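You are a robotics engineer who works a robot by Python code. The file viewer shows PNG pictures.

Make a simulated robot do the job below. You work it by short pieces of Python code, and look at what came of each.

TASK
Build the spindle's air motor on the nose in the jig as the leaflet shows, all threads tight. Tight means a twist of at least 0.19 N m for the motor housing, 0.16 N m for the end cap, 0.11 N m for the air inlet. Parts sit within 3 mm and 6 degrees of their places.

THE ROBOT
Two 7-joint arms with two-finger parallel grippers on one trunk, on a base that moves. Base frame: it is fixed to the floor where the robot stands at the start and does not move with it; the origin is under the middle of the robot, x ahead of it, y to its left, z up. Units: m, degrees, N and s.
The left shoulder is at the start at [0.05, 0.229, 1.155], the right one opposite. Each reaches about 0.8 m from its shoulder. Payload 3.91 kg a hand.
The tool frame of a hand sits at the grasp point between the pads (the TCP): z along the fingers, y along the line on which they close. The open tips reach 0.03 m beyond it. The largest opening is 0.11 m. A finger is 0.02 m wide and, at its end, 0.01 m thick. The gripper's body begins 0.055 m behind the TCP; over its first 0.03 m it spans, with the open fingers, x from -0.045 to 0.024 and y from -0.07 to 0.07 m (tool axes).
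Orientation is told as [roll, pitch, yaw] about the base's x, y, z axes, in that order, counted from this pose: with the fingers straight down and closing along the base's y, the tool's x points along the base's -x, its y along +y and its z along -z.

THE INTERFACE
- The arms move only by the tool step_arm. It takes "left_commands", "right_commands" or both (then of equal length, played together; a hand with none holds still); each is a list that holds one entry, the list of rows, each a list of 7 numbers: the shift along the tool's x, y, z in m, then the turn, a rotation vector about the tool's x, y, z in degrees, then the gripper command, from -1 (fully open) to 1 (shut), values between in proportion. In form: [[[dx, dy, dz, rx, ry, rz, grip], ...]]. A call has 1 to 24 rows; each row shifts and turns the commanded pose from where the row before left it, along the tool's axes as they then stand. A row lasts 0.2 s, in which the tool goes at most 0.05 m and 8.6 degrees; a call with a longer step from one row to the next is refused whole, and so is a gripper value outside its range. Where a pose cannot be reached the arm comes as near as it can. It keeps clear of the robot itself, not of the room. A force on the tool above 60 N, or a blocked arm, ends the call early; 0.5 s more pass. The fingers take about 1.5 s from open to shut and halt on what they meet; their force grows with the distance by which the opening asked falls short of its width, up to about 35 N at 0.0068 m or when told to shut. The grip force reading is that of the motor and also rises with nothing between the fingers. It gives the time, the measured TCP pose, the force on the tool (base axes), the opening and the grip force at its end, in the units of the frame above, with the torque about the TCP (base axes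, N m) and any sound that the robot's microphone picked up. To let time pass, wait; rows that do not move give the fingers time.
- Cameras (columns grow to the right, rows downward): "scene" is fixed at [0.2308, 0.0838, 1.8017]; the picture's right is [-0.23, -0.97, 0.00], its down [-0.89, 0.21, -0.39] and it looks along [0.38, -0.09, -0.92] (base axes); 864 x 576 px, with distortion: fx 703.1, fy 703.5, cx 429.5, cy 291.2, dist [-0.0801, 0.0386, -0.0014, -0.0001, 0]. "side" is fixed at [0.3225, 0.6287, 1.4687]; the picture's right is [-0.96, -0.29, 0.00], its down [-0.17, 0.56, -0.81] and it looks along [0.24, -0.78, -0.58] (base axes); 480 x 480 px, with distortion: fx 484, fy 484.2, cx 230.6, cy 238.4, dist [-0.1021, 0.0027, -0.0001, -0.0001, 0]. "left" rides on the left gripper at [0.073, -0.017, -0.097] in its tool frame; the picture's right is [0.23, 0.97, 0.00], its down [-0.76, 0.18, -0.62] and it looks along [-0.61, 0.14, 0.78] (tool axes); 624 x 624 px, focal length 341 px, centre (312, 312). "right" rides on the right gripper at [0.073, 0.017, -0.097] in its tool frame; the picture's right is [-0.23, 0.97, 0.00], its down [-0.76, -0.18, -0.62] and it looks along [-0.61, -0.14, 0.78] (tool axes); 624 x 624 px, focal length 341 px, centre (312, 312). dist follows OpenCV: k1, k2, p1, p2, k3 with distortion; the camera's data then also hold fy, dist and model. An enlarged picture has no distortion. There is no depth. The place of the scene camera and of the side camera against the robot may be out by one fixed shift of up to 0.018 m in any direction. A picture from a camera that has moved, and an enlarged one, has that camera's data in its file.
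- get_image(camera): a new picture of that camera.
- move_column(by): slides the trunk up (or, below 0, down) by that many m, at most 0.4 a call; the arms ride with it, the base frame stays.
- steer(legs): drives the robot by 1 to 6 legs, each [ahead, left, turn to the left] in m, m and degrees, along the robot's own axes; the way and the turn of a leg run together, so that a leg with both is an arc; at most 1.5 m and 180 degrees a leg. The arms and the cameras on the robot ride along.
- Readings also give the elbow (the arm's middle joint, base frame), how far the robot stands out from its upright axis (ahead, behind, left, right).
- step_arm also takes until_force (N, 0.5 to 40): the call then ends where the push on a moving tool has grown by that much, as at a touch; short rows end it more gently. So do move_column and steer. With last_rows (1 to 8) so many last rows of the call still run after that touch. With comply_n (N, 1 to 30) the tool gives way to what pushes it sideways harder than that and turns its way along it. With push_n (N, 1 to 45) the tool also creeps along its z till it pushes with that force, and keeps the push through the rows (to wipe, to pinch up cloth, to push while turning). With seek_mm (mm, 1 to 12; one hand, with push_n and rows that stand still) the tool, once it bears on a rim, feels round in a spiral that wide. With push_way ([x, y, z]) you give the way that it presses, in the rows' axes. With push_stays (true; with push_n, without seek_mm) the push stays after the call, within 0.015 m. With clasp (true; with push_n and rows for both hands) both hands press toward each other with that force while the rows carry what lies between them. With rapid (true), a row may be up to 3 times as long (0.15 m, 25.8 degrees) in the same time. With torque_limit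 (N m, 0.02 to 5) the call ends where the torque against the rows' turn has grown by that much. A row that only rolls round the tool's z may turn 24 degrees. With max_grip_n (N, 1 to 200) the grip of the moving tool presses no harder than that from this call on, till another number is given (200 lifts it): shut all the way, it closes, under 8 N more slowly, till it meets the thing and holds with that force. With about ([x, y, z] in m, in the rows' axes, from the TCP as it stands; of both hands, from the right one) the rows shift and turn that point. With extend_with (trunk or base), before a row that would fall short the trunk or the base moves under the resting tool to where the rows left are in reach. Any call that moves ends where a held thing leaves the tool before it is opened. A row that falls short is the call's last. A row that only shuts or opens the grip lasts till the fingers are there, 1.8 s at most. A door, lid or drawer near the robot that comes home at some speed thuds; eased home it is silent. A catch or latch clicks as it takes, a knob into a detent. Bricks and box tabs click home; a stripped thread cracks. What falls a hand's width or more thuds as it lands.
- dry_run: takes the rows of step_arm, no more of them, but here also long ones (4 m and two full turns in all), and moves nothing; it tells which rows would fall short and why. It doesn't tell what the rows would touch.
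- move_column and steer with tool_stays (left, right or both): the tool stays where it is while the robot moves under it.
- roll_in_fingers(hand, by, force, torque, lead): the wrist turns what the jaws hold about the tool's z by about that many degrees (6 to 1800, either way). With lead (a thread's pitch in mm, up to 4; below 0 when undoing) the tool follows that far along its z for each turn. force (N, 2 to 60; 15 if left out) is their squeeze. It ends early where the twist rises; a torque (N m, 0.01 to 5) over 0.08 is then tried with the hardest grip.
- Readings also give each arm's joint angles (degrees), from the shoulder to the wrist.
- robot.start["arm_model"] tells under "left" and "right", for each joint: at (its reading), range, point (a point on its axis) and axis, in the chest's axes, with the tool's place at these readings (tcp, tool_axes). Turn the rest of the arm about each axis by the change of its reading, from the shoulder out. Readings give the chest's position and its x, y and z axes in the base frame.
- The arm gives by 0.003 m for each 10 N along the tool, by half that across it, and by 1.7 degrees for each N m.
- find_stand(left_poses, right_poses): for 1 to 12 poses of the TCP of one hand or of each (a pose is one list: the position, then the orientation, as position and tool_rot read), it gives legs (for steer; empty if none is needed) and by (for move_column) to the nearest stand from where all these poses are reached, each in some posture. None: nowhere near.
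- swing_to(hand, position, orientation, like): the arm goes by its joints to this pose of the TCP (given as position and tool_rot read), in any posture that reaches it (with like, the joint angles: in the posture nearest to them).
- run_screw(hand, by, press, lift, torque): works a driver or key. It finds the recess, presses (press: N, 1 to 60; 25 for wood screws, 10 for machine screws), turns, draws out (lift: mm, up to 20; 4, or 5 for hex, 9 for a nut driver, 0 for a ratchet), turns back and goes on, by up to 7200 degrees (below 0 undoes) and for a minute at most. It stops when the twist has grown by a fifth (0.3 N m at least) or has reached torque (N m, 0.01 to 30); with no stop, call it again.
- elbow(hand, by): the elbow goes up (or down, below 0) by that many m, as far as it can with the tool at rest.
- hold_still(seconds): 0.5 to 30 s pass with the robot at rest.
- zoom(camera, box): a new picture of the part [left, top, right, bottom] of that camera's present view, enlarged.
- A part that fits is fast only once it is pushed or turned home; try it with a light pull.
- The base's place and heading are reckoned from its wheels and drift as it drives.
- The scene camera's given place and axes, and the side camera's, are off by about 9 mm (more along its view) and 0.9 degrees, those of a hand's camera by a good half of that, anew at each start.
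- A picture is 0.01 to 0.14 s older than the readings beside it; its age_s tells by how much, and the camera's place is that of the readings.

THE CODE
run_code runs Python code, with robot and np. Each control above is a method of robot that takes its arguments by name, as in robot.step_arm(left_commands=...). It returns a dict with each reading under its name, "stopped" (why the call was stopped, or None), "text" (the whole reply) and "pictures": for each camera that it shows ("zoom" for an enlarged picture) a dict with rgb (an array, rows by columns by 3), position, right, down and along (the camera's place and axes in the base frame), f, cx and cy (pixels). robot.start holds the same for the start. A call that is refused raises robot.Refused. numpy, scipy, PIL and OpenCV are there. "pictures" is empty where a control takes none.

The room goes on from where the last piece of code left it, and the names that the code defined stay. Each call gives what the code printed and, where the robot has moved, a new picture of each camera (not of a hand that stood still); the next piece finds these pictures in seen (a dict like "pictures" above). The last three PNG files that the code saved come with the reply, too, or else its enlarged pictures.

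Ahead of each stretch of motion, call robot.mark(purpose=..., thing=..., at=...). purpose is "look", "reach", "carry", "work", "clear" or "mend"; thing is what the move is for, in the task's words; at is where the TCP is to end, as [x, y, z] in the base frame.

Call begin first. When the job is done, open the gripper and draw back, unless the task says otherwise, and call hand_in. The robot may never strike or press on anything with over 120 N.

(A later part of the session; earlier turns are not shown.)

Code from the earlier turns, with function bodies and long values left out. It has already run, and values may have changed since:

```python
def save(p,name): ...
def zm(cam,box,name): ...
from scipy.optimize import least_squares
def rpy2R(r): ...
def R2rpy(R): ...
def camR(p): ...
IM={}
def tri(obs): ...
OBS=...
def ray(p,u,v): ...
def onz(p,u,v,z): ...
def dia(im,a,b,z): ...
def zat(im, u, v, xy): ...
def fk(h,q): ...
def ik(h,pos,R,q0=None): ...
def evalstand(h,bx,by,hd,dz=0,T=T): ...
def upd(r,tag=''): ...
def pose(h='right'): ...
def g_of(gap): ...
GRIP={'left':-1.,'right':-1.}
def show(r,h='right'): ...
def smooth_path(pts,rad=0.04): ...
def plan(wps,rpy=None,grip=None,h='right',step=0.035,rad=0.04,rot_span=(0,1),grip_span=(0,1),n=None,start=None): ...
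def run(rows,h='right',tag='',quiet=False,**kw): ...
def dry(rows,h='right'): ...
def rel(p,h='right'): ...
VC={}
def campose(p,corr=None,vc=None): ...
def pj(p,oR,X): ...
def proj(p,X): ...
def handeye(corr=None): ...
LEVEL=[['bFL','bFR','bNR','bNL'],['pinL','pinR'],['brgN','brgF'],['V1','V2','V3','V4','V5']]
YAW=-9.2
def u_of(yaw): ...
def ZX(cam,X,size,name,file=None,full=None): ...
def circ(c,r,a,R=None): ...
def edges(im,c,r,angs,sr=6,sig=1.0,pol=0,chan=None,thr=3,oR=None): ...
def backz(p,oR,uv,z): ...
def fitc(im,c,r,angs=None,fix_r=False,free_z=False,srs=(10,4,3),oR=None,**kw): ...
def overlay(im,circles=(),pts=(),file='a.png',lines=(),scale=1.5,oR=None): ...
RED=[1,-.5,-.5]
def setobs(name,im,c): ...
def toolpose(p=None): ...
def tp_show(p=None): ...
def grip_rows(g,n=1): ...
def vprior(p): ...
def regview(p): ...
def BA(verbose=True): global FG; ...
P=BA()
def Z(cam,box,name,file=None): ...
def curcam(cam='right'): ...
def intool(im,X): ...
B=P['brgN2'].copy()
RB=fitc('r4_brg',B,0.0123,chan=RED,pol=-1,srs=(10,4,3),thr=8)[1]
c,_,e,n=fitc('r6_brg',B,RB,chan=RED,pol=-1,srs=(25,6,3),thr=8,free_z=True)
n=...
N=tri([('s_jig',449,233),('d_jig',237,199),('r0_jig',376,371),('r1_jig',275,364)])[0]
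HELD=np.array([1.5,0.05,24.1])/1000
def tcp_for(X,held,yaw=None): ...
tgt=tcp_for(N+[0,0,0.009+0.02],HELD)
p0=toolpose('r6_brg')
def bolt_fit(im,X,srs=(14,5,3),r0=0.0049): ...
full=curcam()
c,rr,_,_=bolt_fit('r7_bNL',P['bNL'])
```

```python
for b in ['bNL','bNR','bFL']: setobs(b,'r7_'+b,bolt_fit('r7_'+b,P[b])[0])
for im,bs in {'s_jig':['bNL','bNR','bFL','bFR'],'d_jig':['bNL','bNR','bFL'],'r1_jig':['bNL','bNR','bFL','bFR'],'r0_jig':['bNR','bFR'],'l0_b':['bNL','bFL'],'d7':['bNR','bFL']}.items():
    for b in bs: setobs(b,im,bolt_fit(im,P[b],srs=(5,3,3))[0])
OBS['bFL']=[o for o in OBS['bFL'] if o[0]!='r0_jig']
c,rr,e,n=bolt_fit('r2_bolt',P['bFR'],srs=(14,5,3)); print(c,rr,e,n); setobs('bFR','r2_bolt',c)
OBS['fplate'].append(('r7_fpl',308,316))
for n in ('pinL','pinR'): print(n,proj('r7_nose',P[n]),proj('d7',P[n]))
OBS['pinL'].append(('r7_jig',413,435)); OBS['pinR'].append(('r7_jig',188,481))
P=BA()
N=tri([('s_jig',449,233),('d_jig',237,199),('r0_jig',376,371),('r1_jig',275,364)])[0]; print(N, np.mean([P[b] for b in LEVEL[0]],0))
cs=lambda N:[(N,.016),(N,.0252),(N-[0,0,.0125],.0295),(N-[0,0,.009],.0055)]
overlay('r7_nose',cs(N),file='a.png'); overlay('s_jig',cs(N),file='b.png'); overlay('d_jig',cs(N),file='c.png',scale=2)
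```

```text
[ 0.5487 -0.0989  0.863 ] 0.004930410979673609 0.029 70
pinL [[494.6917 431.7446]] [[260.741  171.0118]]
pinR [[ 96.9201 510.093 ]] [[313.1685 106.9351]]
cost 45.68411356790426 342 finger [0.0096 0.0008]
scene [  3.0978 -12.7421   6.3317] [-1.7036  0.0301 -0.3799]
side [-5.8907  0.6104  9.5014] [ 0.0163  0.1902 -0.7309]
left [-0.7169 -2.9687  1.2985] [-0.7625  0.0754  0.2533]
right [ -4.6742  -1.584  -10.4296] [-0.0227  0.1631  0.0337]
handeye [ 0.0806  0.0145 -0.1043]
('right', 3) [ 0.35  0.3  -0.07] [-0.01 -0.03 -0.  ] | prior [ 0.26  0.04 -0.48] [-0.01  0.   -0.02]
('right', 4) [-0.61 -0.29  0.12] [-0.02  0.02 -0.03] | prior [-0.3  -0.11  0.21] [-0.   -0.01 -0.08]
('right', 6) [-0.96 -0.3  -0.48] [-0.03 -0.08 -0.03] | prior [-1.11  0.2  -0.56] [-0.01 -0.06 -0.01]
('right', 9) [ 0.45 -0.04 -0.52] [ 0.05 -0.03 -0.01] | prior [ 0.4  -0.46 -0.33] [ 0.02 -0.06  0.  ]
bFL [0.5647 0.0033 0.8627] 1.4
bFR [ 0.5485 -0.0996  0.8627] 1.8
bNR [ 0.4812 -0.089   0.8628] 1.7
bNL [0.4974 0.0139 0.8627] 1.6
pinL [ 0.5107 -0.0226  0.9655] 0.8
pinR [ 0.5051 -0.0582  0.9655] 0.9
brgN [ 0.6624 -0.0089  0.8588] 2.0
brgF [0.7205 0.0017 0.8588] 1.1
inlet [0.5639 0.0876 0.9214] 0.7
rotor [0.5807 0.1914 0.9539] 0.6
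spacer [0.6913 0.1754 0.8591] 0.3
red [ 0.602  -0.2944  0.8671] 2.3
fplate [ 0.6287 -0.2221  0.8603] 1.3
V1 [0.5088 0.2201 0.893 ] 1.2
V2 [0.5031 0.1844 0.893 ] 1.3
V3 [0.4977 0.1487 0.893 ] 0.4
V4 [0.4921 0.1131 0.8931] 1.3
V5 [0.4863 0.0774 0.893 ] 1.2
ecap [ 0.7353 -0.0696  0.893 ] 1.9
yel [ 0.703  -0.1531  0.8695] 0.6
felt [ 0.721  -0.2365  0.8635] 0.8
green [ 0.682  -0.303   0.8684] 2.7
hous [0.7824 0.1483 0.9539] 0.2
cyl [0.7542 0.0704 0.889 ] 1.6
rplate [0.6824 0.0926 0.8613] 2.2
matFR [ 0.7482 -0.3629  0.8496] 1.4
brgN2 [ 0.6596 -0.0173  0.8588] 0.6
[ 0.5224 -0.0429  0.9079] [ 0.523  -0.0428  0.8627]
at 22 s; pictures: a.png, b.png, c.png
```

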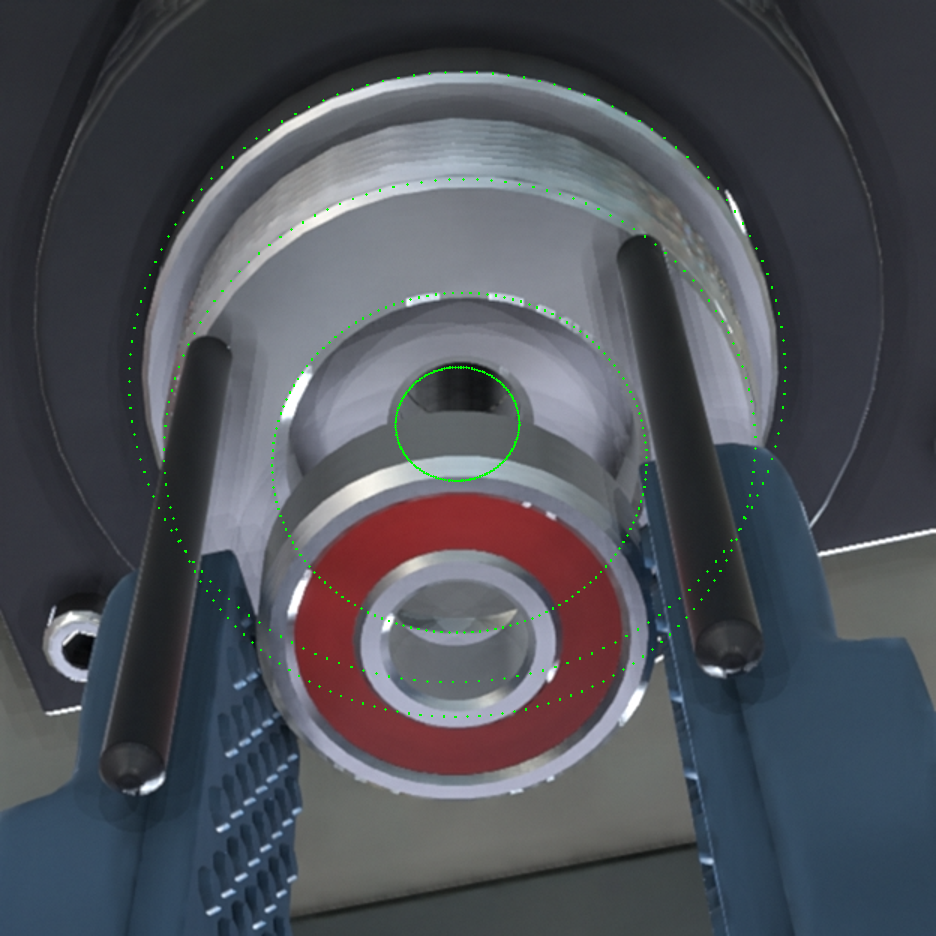

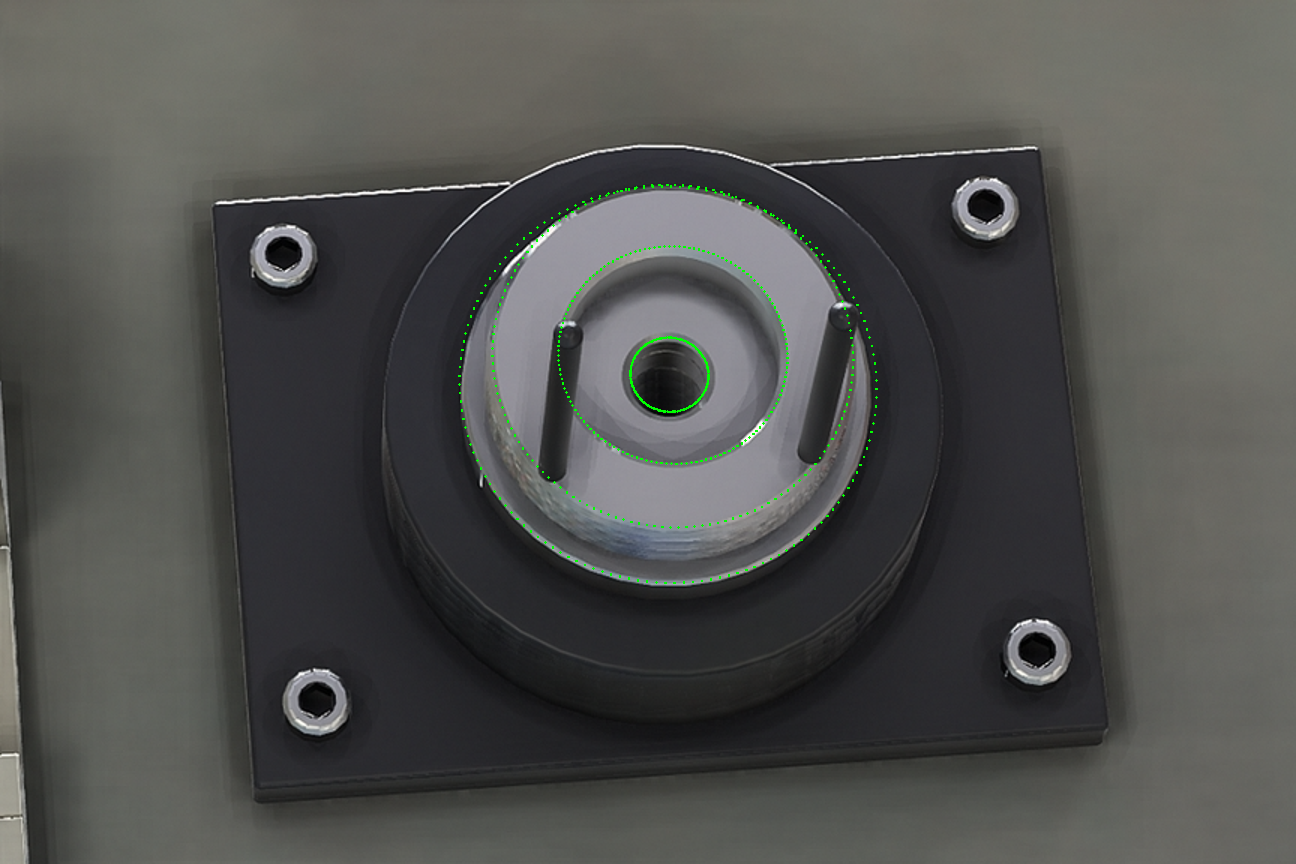

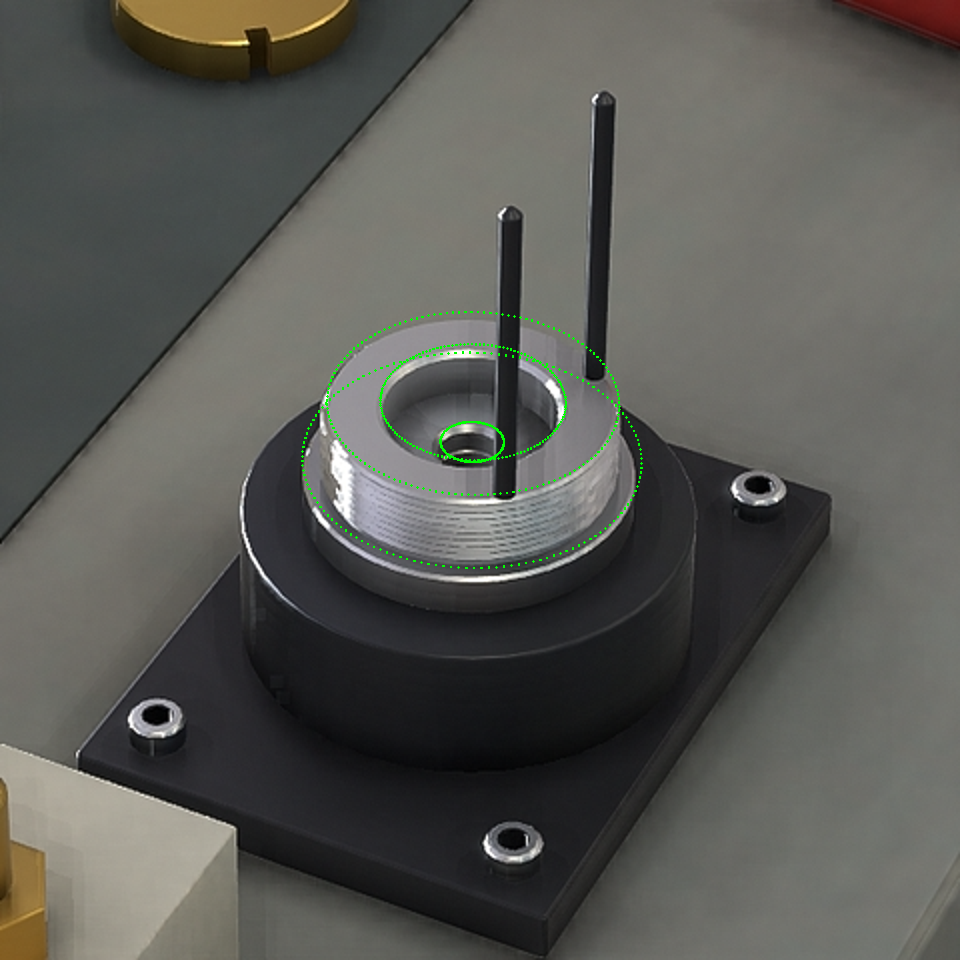

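```python
def fitm(ims,c,r,srs=(6,4,3),fix_r=False,fix_z=False,**kw):
    "ims: {name: angles or None}"
    c=np.array(c,float); oR={im:campose(IM[im]) for im in ims}
    for sr in srs:
        E={im:edges(im,c,r,np.arange(0,360,3) if a is None else a,sr,**kw) for im,a in ims.items()}
        def res(x):
            z=c[2] if fix_z else x[2]; rr=r if fix_r else x[3]
            return np.concatenate([(np.linalg.norm(backz(IM[im],oR[im],e,z)[:,:2]-x[:2],axis=1)-rr)*1000 for im,e in E.items() if len(e)])
        s=least_squares(res,[*c,r],x_scale=.001,loss='cauchy',f_scale=.1)
        c[:2]=s.x[:2]
        if not fix_z: c[2]=s.x[2]
        if not fix_r: r=s.x[3]
    return c,round(r,5),round(float(np.median(abs(s.fun))),3),len(s.fun)
N0=np.array([.5229,-.0426,.9072]); near=np.arange(100,245,2)
ims={'r7_nose':near,'s_jig':None,'d_jig':None,'r1_jig':None,'r0_jig':None}
print(fitm(ims,N0,.016)); print(fitm(ims,N0,.0248)); print(fitm({'r7_nose':near,'s_jig':np.arange(80,260,2),'d_jig':np.arange(30,190,2),'r1_jig':np.arange(40,220,2)},N0-[0,0,.015],.029))
print(fitm({'r7_nose':near,'s_jig':None,'d_jig':np.arange(180,360,4),'r0_jig':None},N0-[0,0,.0095],.0062))
c,_,e,n=fitc('r7_nose',toolpose('r7_nose')[0]+toolpose('r7_nose')[1]@HELD,RB,chan=RED,pol=-1,srs=(12,4,3),thr=8,free_z=True); print(c,e,n,intool('r7_nose',c)); tp_show('r7_nose')
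print(fitc('d7',c,RB,chan=RED,pol=-1,srs=(5,3,3),thr=8,fix_r=True,angs=np.arange(150,260,3)))
overlay('d7',[(c,RB),(c-[0,0,.001],.015),(c-[0,0,.008],.015),(N0,.016)],file='a.png',scale=2)
```

```text
(array([ 0.523 , -0.0428,  0.9056]), np.float64(0.01528), 0.133, 468)
(array([ 0.523 , -0.0427,  0.9067]), np.float64(0.02474), 0.14, 404)
(array([ 0.523 , -0.0429,  0.8917]), np.float64(0.02904), 0.071, 331)
(array([ 0.5226, -0.0428,  0.8983]), np.float64(0.00649), 0.082, 295)
[ 0.5214 -0.0432  0.9362] 0.026 120 [ 1.3  -0.05 24.45]
camtool [ 0.5227 -0.0433  0.9606] [-0.2   0.08 -9.51]
(array([ 0.5214, -0.043 ,  0.9362]), np.float64(0.012205526782172231), 0.041, 35)
at 22 s; pictures: a.png
```

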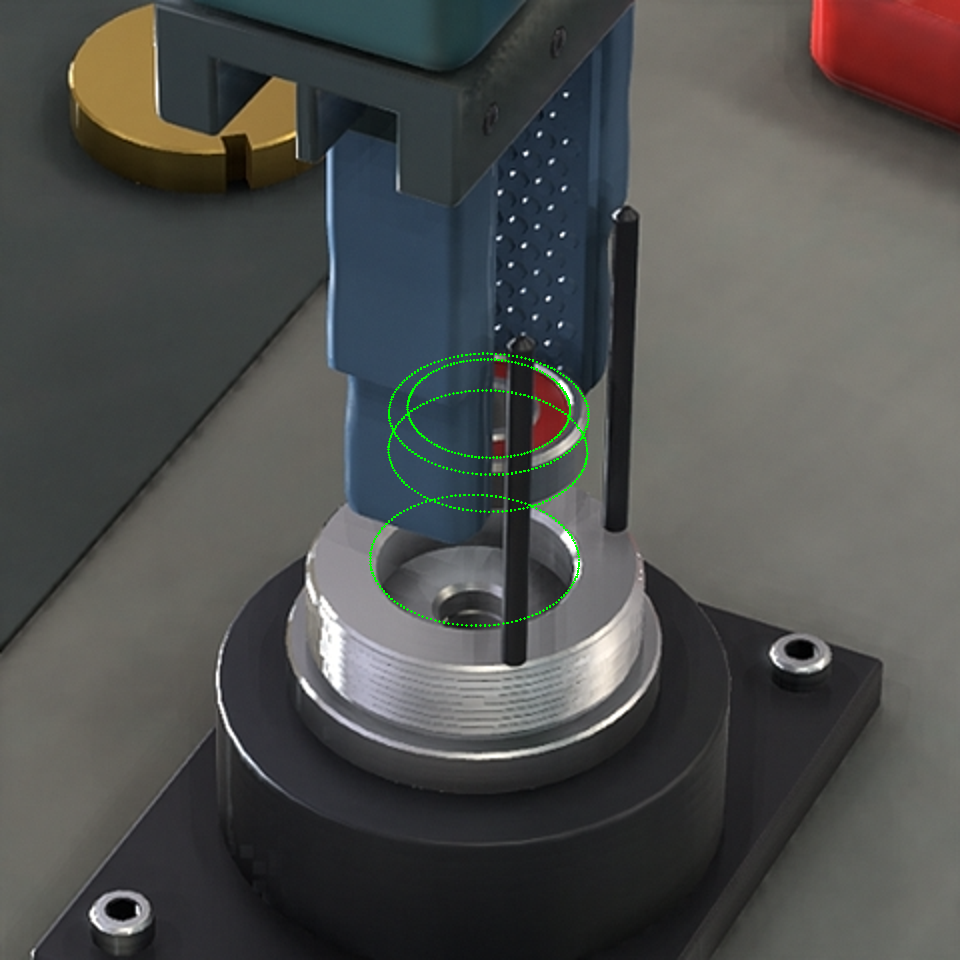

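```python
AX=np.array([.5230,-.0428]); ZN=0.907
def A3(z): return np.array([AX[0],AX[1],z])
def localize(tag,names=('bNL','bNR','bFL','bFR'),extra=(),verbose=True):
    full=curcam(); key=('right',full['view']); pr=vprior(full); obs=[]
    for b in names:
        u,v=proj(full,P[b])[0]
        if not(8<u<616 and 8<v<400): continue
        nm=tag+'_'+b; ZX('right',P[b],0.03,nm,full=full)
        try: c,rr,e,n=bolt_fit(nm,P[b],srs=(22,6,3))
        except Exception as ex: continue
        ok=abs(rr-.00493)<.00012 and e<.07 and n>=45
        if verbose and not ok: print('  skip',b,round(rr*1000,2),e,n)
        if ok: obs.append((nm,b,proj(nm,c)[0]))
    def res(v):
        r=[(v-pr)/np.array([.0007]*3+list(np.radians([.08]*3)))]
        for nm,b,uv in obs: r.append((pj(IM[nm],campose(IM[nm],None,{key:v}),P[b])[0]-uv)/1.0)
        for nm,X,uv in extra: r.append((pj(IM[nm],campose(IM[nm],None,{key:v}),X)[0]-uv)/1.5)
        return np.concatenate(r)
    s=least_squares(res,pr,x_scale=.001); VC[key]=s.x; IM[tag]=full; LOC[tag]=obs
    t,R=toolpose(full)
    if verbose: print('loc',[o[1] for o in obs],'res',np.abs(s.fun[6:]).max().round(1) if obs else None,'tool',t,R2rpy(R).round(2),'vs prior',((s.x-pr)[:3]*1000).round(2))
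    return t,R
LOC={}
HELD=np.array([1.35,-0.03,24.4])/1000
tgt=tcp_for(A3(ZN+.009+.0025),HELD)
r=run(plan([tgt],rpy=[0,0,YAW],start=toolpose('r7_nose'),step=.012)+grip_rows(1),tag='low brgN'); print(tgt)
t,R=localize('r8'); print('part',t+R@HELD-A3(ZN+.009))
ZX('right',A3(ZN),0.08,'r8_nose','a.png')
```

```text
t 23.5 pos [0.5242, -0.0429, 0.9446] rot [-0.2, 0.1, -9.1] F [0.3, -0.4, 0.0] T [0.0, 0.01, 0.0] gap 0.0291 gf 13.0 q [81.9, 69.1, -86.3, 134.0, -94.7, 89.5, -98.9] chest [0.172, 0.1624, 1.156] stopped None
   >> right joints allow a turn about the tool's z of: [270.0, -70.0]
   >> stops so far: 1
[ 0.5243 -0.043   0.9429]
loc ['bNL', 'bNR', 'bFL', 'bFR'] res 1.1 tool [ 0.5243 -0.0429  0.9434] [-0.22  0.15 -9.01] vs prior [-0.19 -0.32 -0.58]
part [-0.0002 -0.      0.003 ]
at 24 s; pictures: scene, right, side, a.png
```

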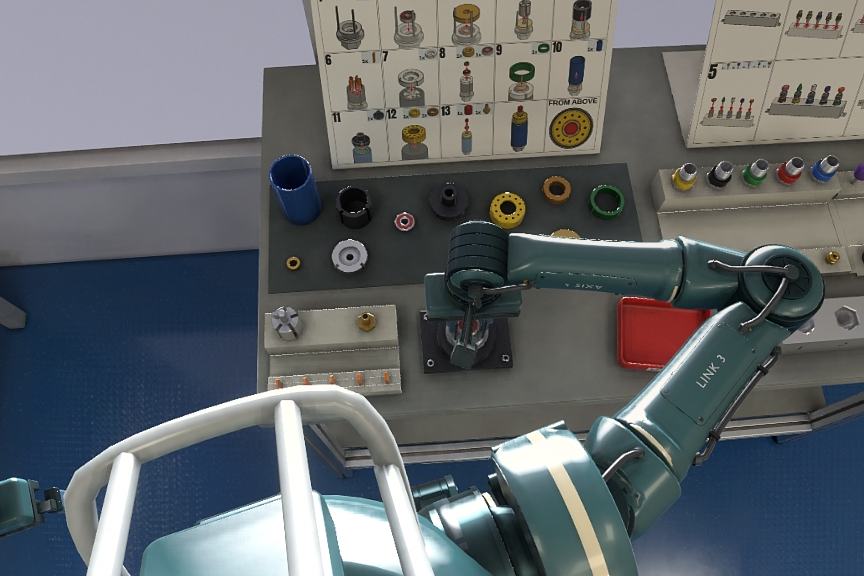

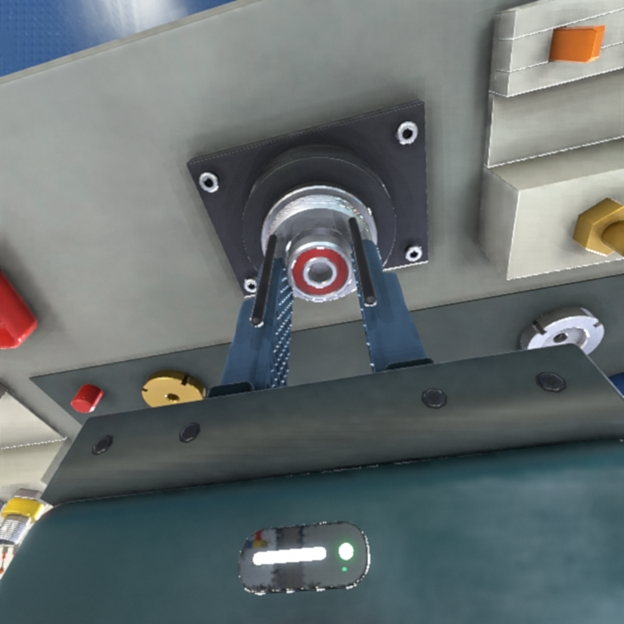

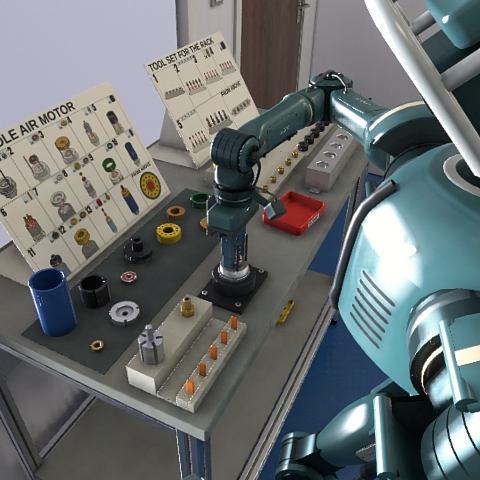

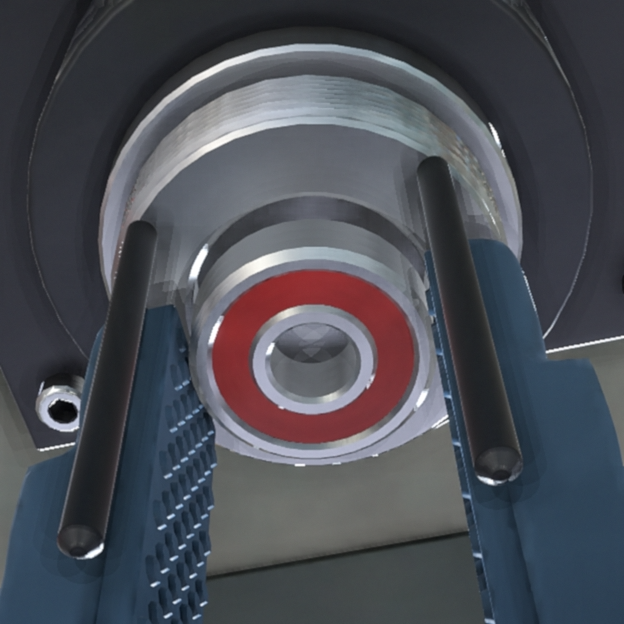

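```python
def down(d,n=3,dxy=(0,0),g=None,still=1):
    "rows straight down in the base frame by d with a small base-frame xy correction in the first row"
    R=pose()[1]; g=GRIP['right'] if g is None else g; rows=[]
    for i in range(n):
        v=np.array([dxy[0]*(i==0),dxy[1]*(i==0),-d/n]); rows.append([*map(float,R.T@v),0,0,0,float(g)])
    return rows+grip_rows(g,still)
r=run(down(0.0062,3,(0.0002,0)),tag='ins brgN',until_force=4)
t,R=localize('r9'); print('part',t+R@HELD-A3(ZN+.009))
ZX('right',A3(ZN),0.08,'r9_nose','a.png')
```

```text
t 24.5 pos [0.5255, -0.0436, 0.9388] rot [-0.2, 0.0, -9.1] F [0.0, 0.0, 1.0] T [0.04, -0.01, 0.0] gap 0.0291 gf 12.9 q [81.1, 68.9, -86.8, 133.7, -95.8, 88.7, -98.9] chest [0.1717, 0.1624, 1.156] stopped None
   >> right joints allow a turn about the tool's z of: [270.0, -70.0]
   >> stops so far: 1
loc ['bNL', 'bNR', 'bFL', 'bFR'] res 0.9 tool [ 0.5247 -0.0425  0.9375] [-0.16  0.07 -9.  ] vs prior [-1.02  0.55 -0.55]
part [ 0.0003  0.0004 -0.0029]
at 25 s; pictures: scene, right, side, a.png
```

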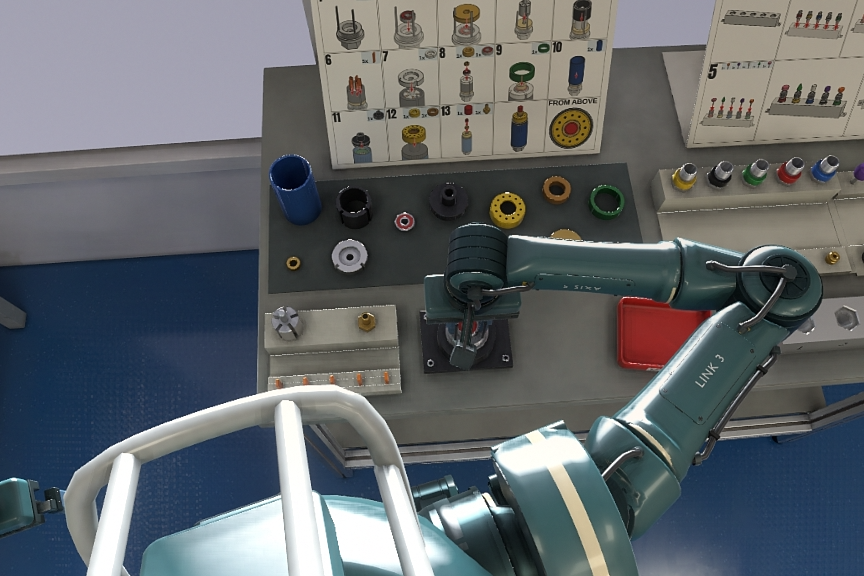

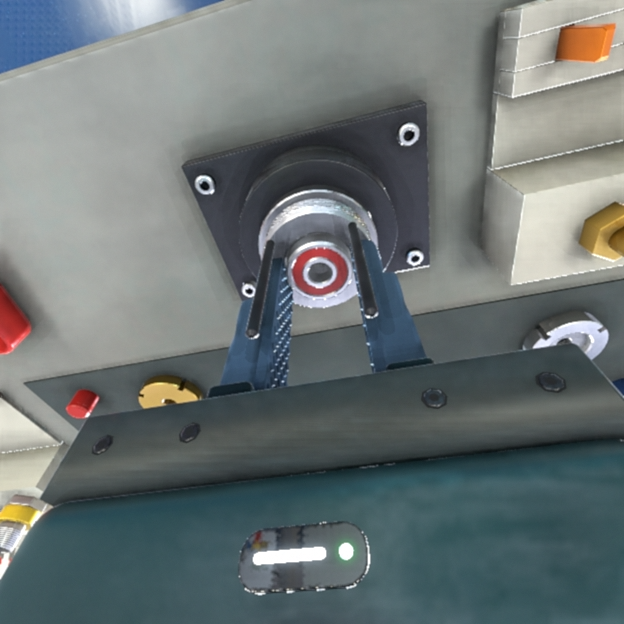

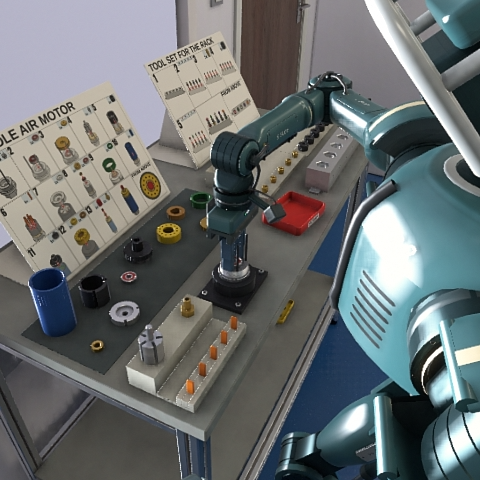

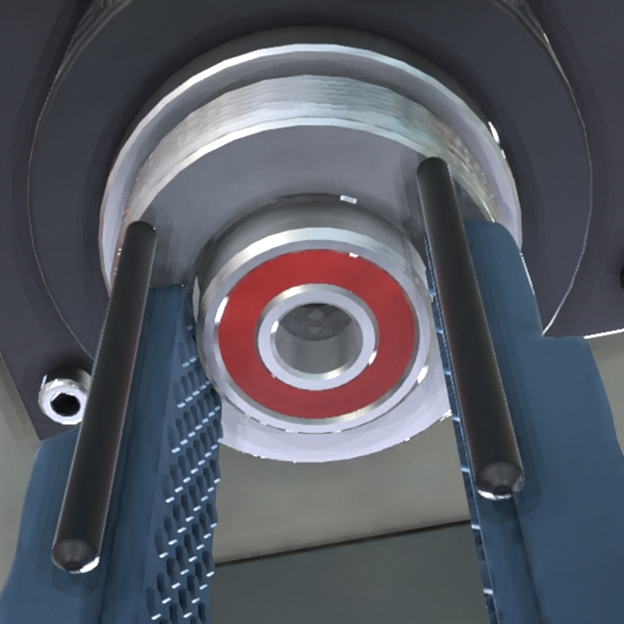

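```python
robot.mark(purpose='clear',thing='first bearing',at=t.tolist())
r=run(grip_rows(g_of(0.036)),tag='rel brgN')
t,R=localize('r10'); ZX('right',A3(ZN),0.08,'r10_nose','a.png'); ZX('side',A3(ZN+.01),0.1,'d10','b.png')
print(fitc('r10_nose',A3(ZN+.002),RB,chan=RED,pol=-1,srs=(30,6,3),thr=8,free_z=True))
```

```text
t 25.6 pos [0.5254, -0.0437, 0.9389] rot [-0.1, 0.0, -9.1] F [0.3, -0.3, -0.5] T [0.0, 0.01, -0.03] gap 0.0362 gf 0.2 q [81.1, 69.0, -86.7, 133.8, -95.7, 88.7, -99.0] chest [0.1719, 0.1624, 1.1559] stopped None
   >> right joints allow a turn about the tool's z of: [270.0, -70.0]
   >> stops so far: 1
  skip bFR 4.72 0.054 38
loc ['bNL', 'bNR', 'bFL'] res 0.2 tool [ 0.5245 -0.0427  0.9376] [-0.08  0.09 -9.02] vs prior [-1.07  0.51 -0.5 ]
(array([ 0.5229, -0.0427,  0.906 ]), np.float64(0.012205526782172231), 0.031, 120)
at 26 s; pictures: scene, right, side, a.png, b.png
```

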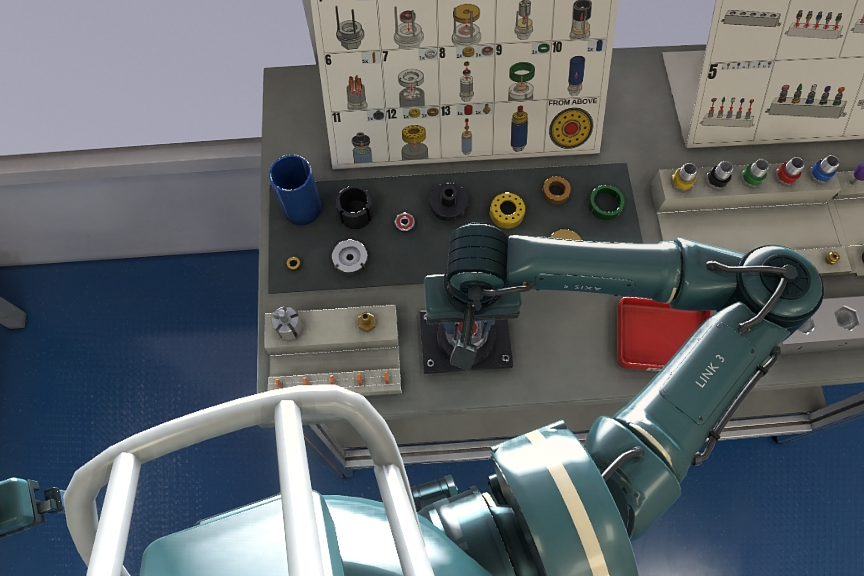

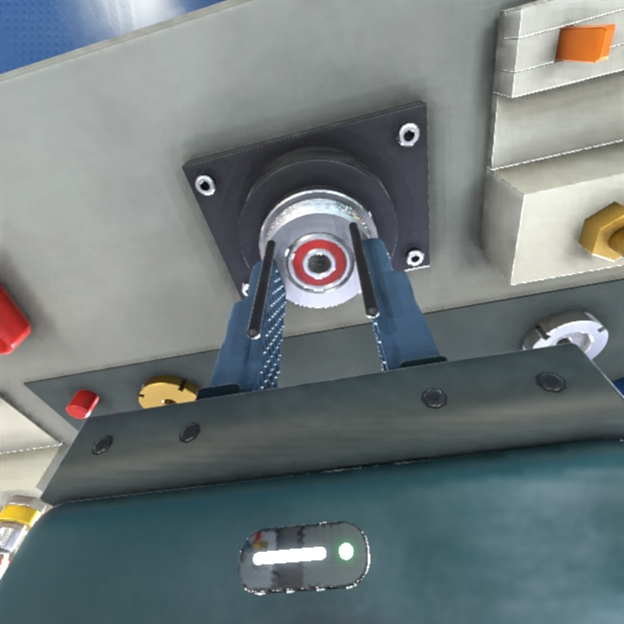

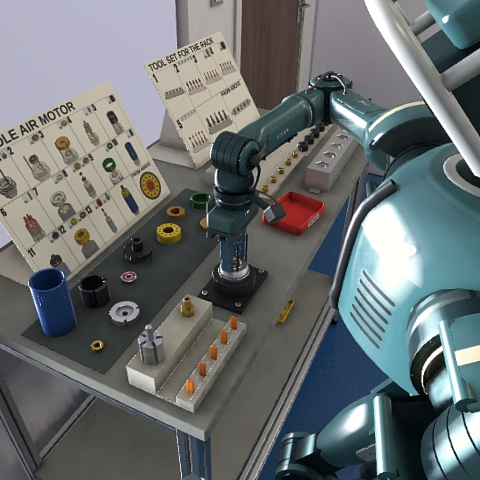

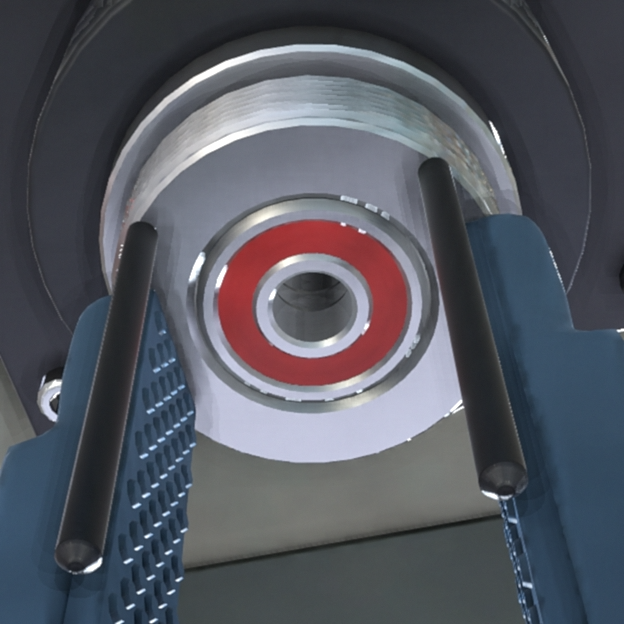

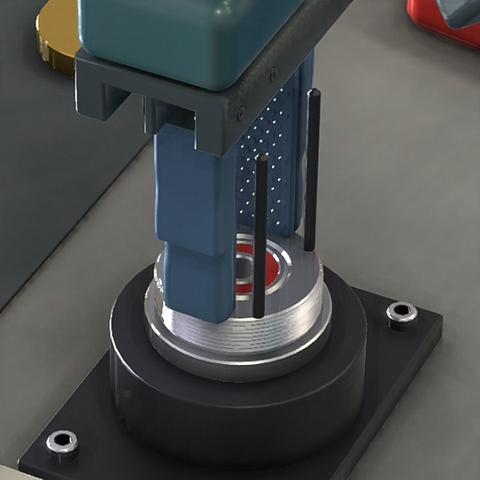

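```python
YAW=-8.95
def ang(X,c): return np.degrees(np.arctan2(X[1]-c[1],X[0]-c[0]))%360
c=P['fplate']
pts=[onz('r7_fpl',u,v,c[2]) for u,v in [(168,265),(164,284),(352,235),(380,247)]]
print([(round(ang(X,c),1),round(np.linalg.norm((X-c)[:2])*1000,1)) for X in pts])
yaw_f=np.mean([ang(X,c) for X in pts])-180; print(yaw_f, [round(ang(P[n],AX),1) for n in('pinL','pinR')],[np.linalg.norm(P[n][:2]-AX) for n in('pinL','pinR')])
tgt=np.array([c[0],c[1],0.92]); p0=toolpose('r10')
robot.mark(purpose='reach',thing='brass front plate',at=[float(c[0]),float(c[1]),0.883])
rows=plan([p0[0]+[0.002,0,.016],p0[0]+[.05,-.012,.03],tgt+[-.005,.01,.035],tgt],rpy=[0,0,yaw_f],grip=g_of(0.068),start=p0,step=.025,rot_span=(.25,.9),grip_span=(.25,.8))
r=run(rows,tag='pre fpl'); tp_show()
ZX('right',c,0.07,'r11_fpl','a.png')
print(fitc('r11_fpl',c,.0255,srs=(25,6,3),pol=-1)); print(fitc('r11_fpl',c,.0062,srs=(15,6,3),pol=1))
```

```text
[(np.float64(214.6), np.float64(21.7)), (np.float64(227.1), np.float64(21.4)), (np.float64(126.7), np.float64(21.5)), (np.float64(114.8), np.float64(21.5))]
-9.197016278195633 [np.float64(121.3), np.float64(220.8)] [np.float64(0.023591568233888388), np.float64(0.023656192163523788)]
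t 28.6 pos [0.6293, -0.2222, 0.92] rot [0.2, -0.3, -8.9] F [0.9, -0.4, 0.0] T [-0.01, 0.02, -0.01] gap 0.0677 gf 0.1 q [76.7, 80.6, -83.5, 102.1, -93.5, 83.8, -142.2] chest [0.1719, 0.1624, 1.156] stopped None
   >> right joints allow a turn about the tool's z of: [310.0, -30.0]
   >> stops so far: 1
camtool [ 0.6291 -0.2225  0.9201] [ 0.18 -0.24 -8.9 ]
(array([ 0.6288, -0.2218,  0.8603]), np.float64(0.025976708011574808), 0.042, 103)
(array([ 0.6287, -0.2218,  0.8603]), np.float64(0.005345178792907173), 0.007, 118)
at 29 s; pictures: scene, right, side, a.png
```

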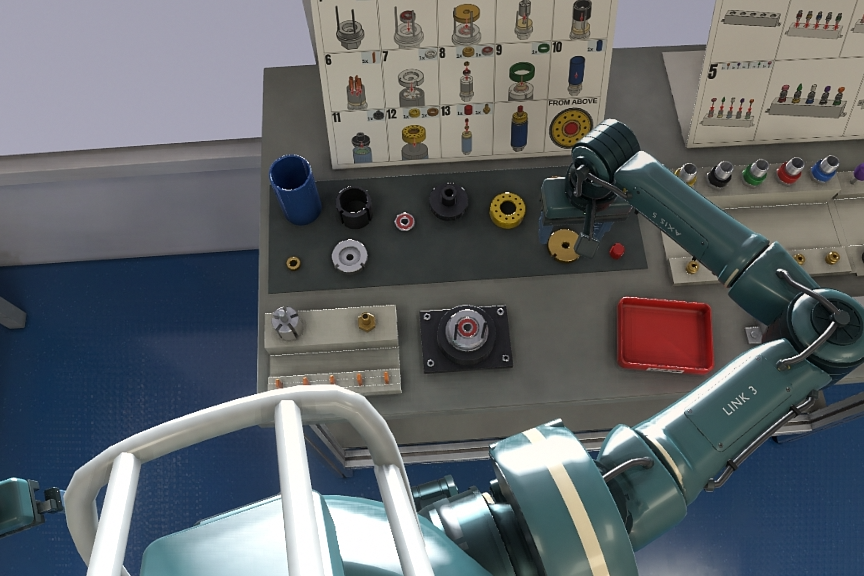

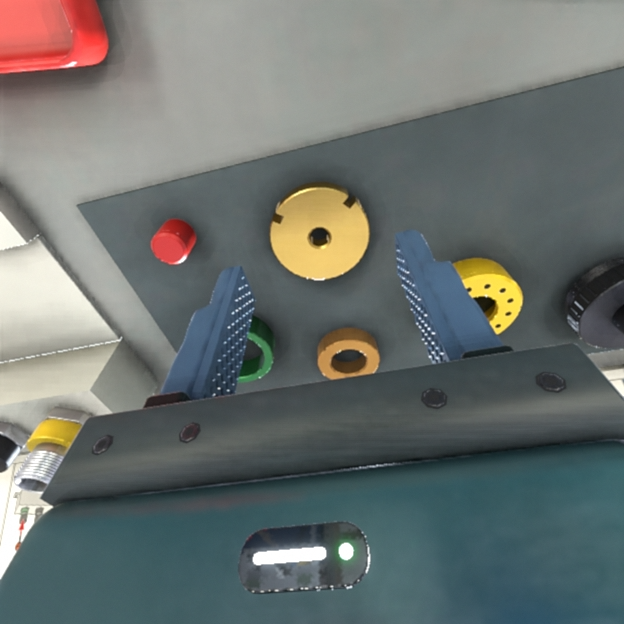

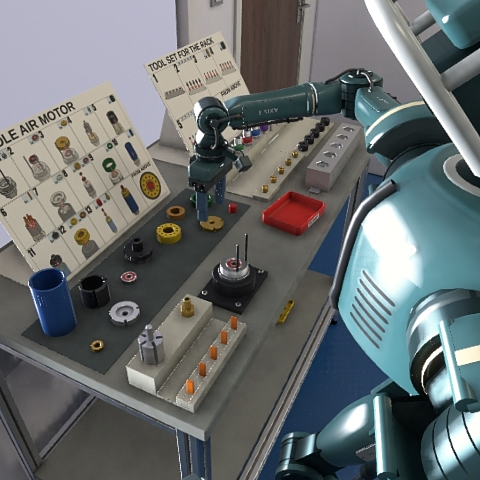

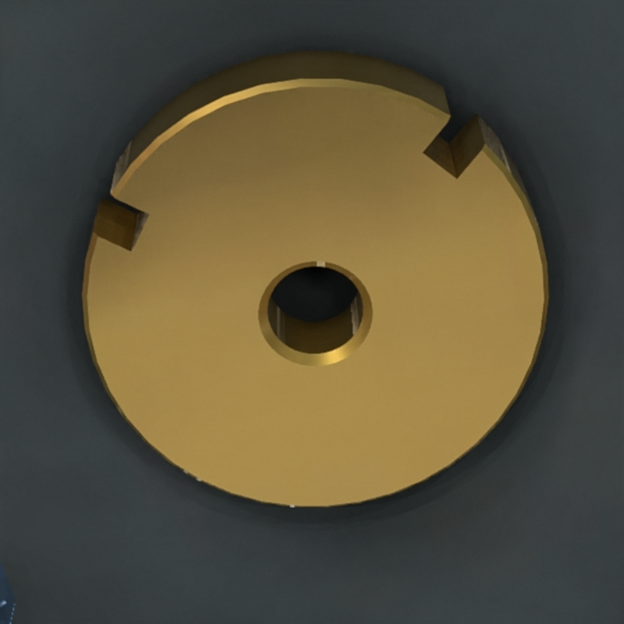

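```python
full=curcam()
for n,sz in (('red',.04),('yel',.08),('felt',.07)): ZX('right',P[n],sz,'r11_'+n,full=full)
c=fitc('r11_fpl',P['fplate']-[0,0,.0007],.026,srs=(15,6,3),pol=-1)[0]; c[2]+=.0007
pts=[onz('r11_fpl',u,v,c[2]) for u,v in [(149,214),(132,250),(423,152),(457,178)]]
print(c,[(round(ang(X,c),1),round(np.linalg.norm((X-c)[:2])*1000,1)) for X in pts]); yaw_f=np.mean([ang(X,c) for X in pts])-180; print(yaw_f)
def grasp(tgt,yaw,start,force=15,tag='',step=.02,wps=()):
    r=run(plan([*wps,tgt],rpy=[0,0,yaw],start=start,step=step)+grip_rows(GRIP['right'],1),tag='down '+tag,quiet=True)
    if r['stopped'] or abs(r['right_ft_force'][2])>3: show(r); print('NOT CLOSING'); return r
    return run(grip_rows(1),tag='close '+tag,max_grip_n=force)
r=grasp(np.array([c[0],c[1],0.8832]),yaw_f,toolpose('r11_fpl'),tag='fpl'); tp_show()
ZX('right',c,0.075,'r12_fpl','a.png')
```

```text
[ 0.6291 -0.2219  0.8603] [(np.float64(214.7), np.float64(21.6)), (np.float64(226.9), np.float64(21.6)), (np.float64(127.3), np.float64(21.7)), (np.float64(114.8), np.float64(21.7))]
-9.085923732572667
t 31.0 pos [0.6282, -0.2216, 0.8836] rot [-0.2, 0.0, -9.3] F [-0.3, 1.2, -0.2] T [-0.03, -0.01, 0.01] gap 0.0516 gf 12.5 q [72.8, 79.2, -85.4, 100.6, -95.5, 78.8, -141.7] chest [0.172, 0.1625, 1.156] stopped None
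   >> right joints allow a turn about the tool's z of: [310.0, -30.0]
   >> stops so far: 1
camtool [ 0.6288 -0.2215  0.8834] [-0.17  0.14 -9.31]
at 31 s; pictures: scene, right, side, a.png
```

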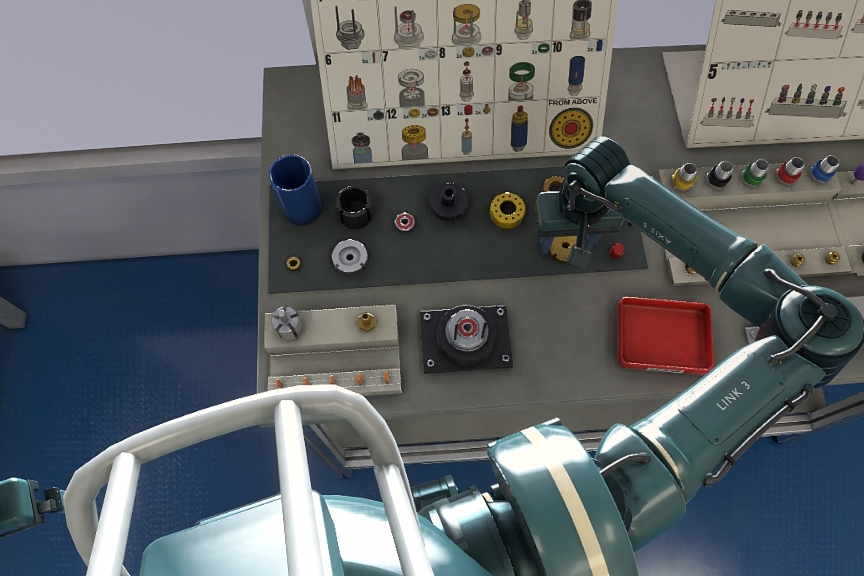

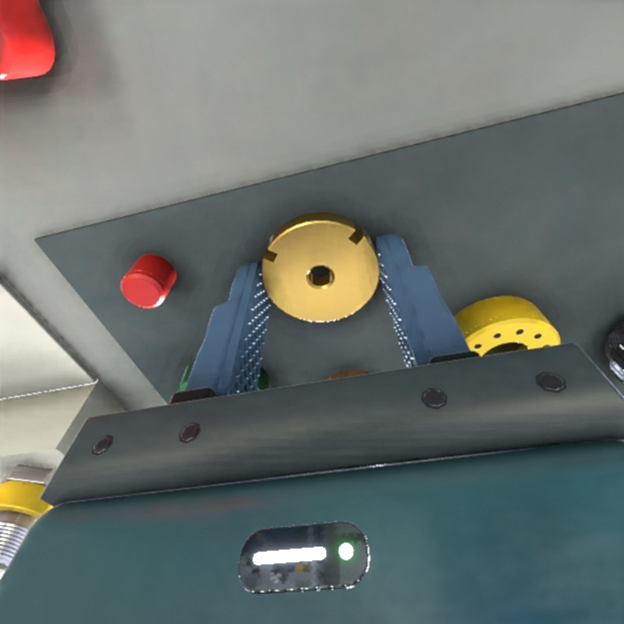

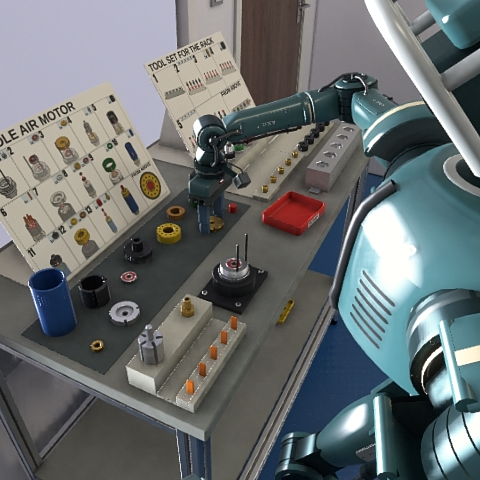

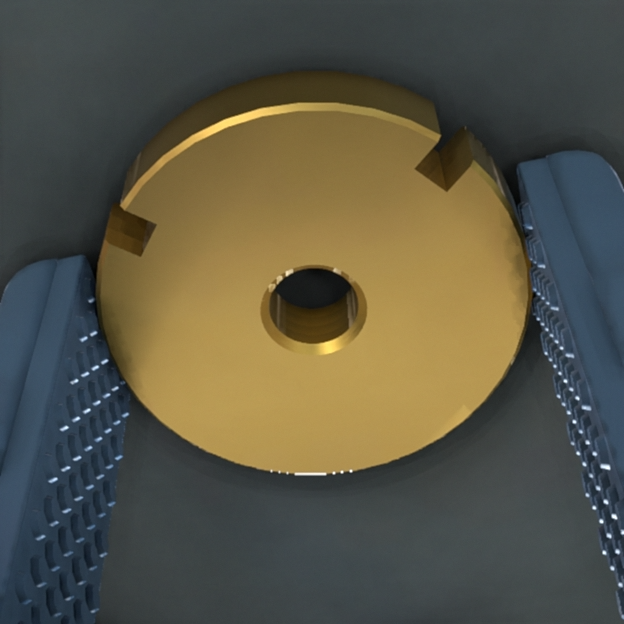

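```python
m=fitm({'r11_fpl':None,'r7_fpl':None,'r1_R':None,'s_R':None,'d_R':None},c-[0,0,.0007],.026,pol=-1); print(m)
RP=fitc('r11_fpl',m[0],.026,pol=-1)[1]; print(RP)
c2,_,e,n=fitc('r12_fpl',m[0],RP,srs=(15,6,3),pol=-1,free_z=True); print(c2,e,n,intool('r12_fpl',c2))
c2[2]+=.0007
pts=[onz('r12_fpl',u,v,c2[2]) for u,v in [(157,225),(140,256),(415,169),(447,191)]]
print([(round(ang(X,c2),1),round(np.linalg.norm((X-c2)[:2])*1000,1)) for X in pts])
t,R=toolpose('r12_fpl'); dyaw=np.mean([ang(X,c2) for X in pts])-180-R2rpy(R)[2]; print('dyaw',dyaw)
HELD=R.T@(c2-t); print(HELD)
tgt=tcp_for(A3(0.9665+.0105+.006),HELD)
robot.mark(purpose='carry',thing='brass front plate onto the pins',at=tcp_for(A3(ZN+.0105),HELD).tolist())
r=run(plan([t+[0,0,.05],tgt+[.035,-.06,.012],tgt],rpy=[0,0,YAW-dyaw],start=(t,R),step=.025,rad=.06)+grip_rows(1),tag='hover fpl')
t,R=localize('r13'); print('part',t+R@HELD-A3(0.9665+.0105))
ZX('right',t+R@HELD,0.075,'r13_fpl','a.png'); ZX('side',A3(.965),0.1,'d13','b.png')
```

```text
(array([ 0.6285, -0.2217,  0.8603]), np.float64(0.02609), 0.163, 503)
0.025981117767999558
[ 0.6286 -0.2215  0.8603] 0.044 93 [ 0.09 -0.01 23.08]
[(np.float64(214.8), np.float64(21.4)), (np.float64(227.1), np.float64(21.6)), (np.float64(127.3), np.float64(21.5)), (np.float64(115.0), np.float64(21.6))]
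dyaw 0.35769862696667687
[ 0.0001 -0.      0.0224]
t 34.4 pos [0.5228, -0.0429, 1.0065] rot [-0.2, 0.1, -9.3] F [-0.5, 0.2, -2.5] T [0.01, 0.01, -0.04] gap 0.0516 gf 12.3 q [88.1, 68.8, -79.1, 134.0, -83.9, 97.2, -97.9] chest [0.1724, 0.1636, 1.1582] stopped None
   >> right joints allow a turn about the tool's z of: [270.0, -70.0]
   >> stops so far: 1
  skip bNL 4.63 0.053 55
  skip bFR 4.56 0.089 51
loc ['bNR', 'bFL'] res 0.1 tool [ 0.5221 -0.0427  1.0057] [-0.14  0.18 -9.32] vs prior [-0.55  0.29 -0.45]
part [-0.001   0.0001  0.0063]
at 34 s; pictures: scene, right, side, a.png, b.png
```

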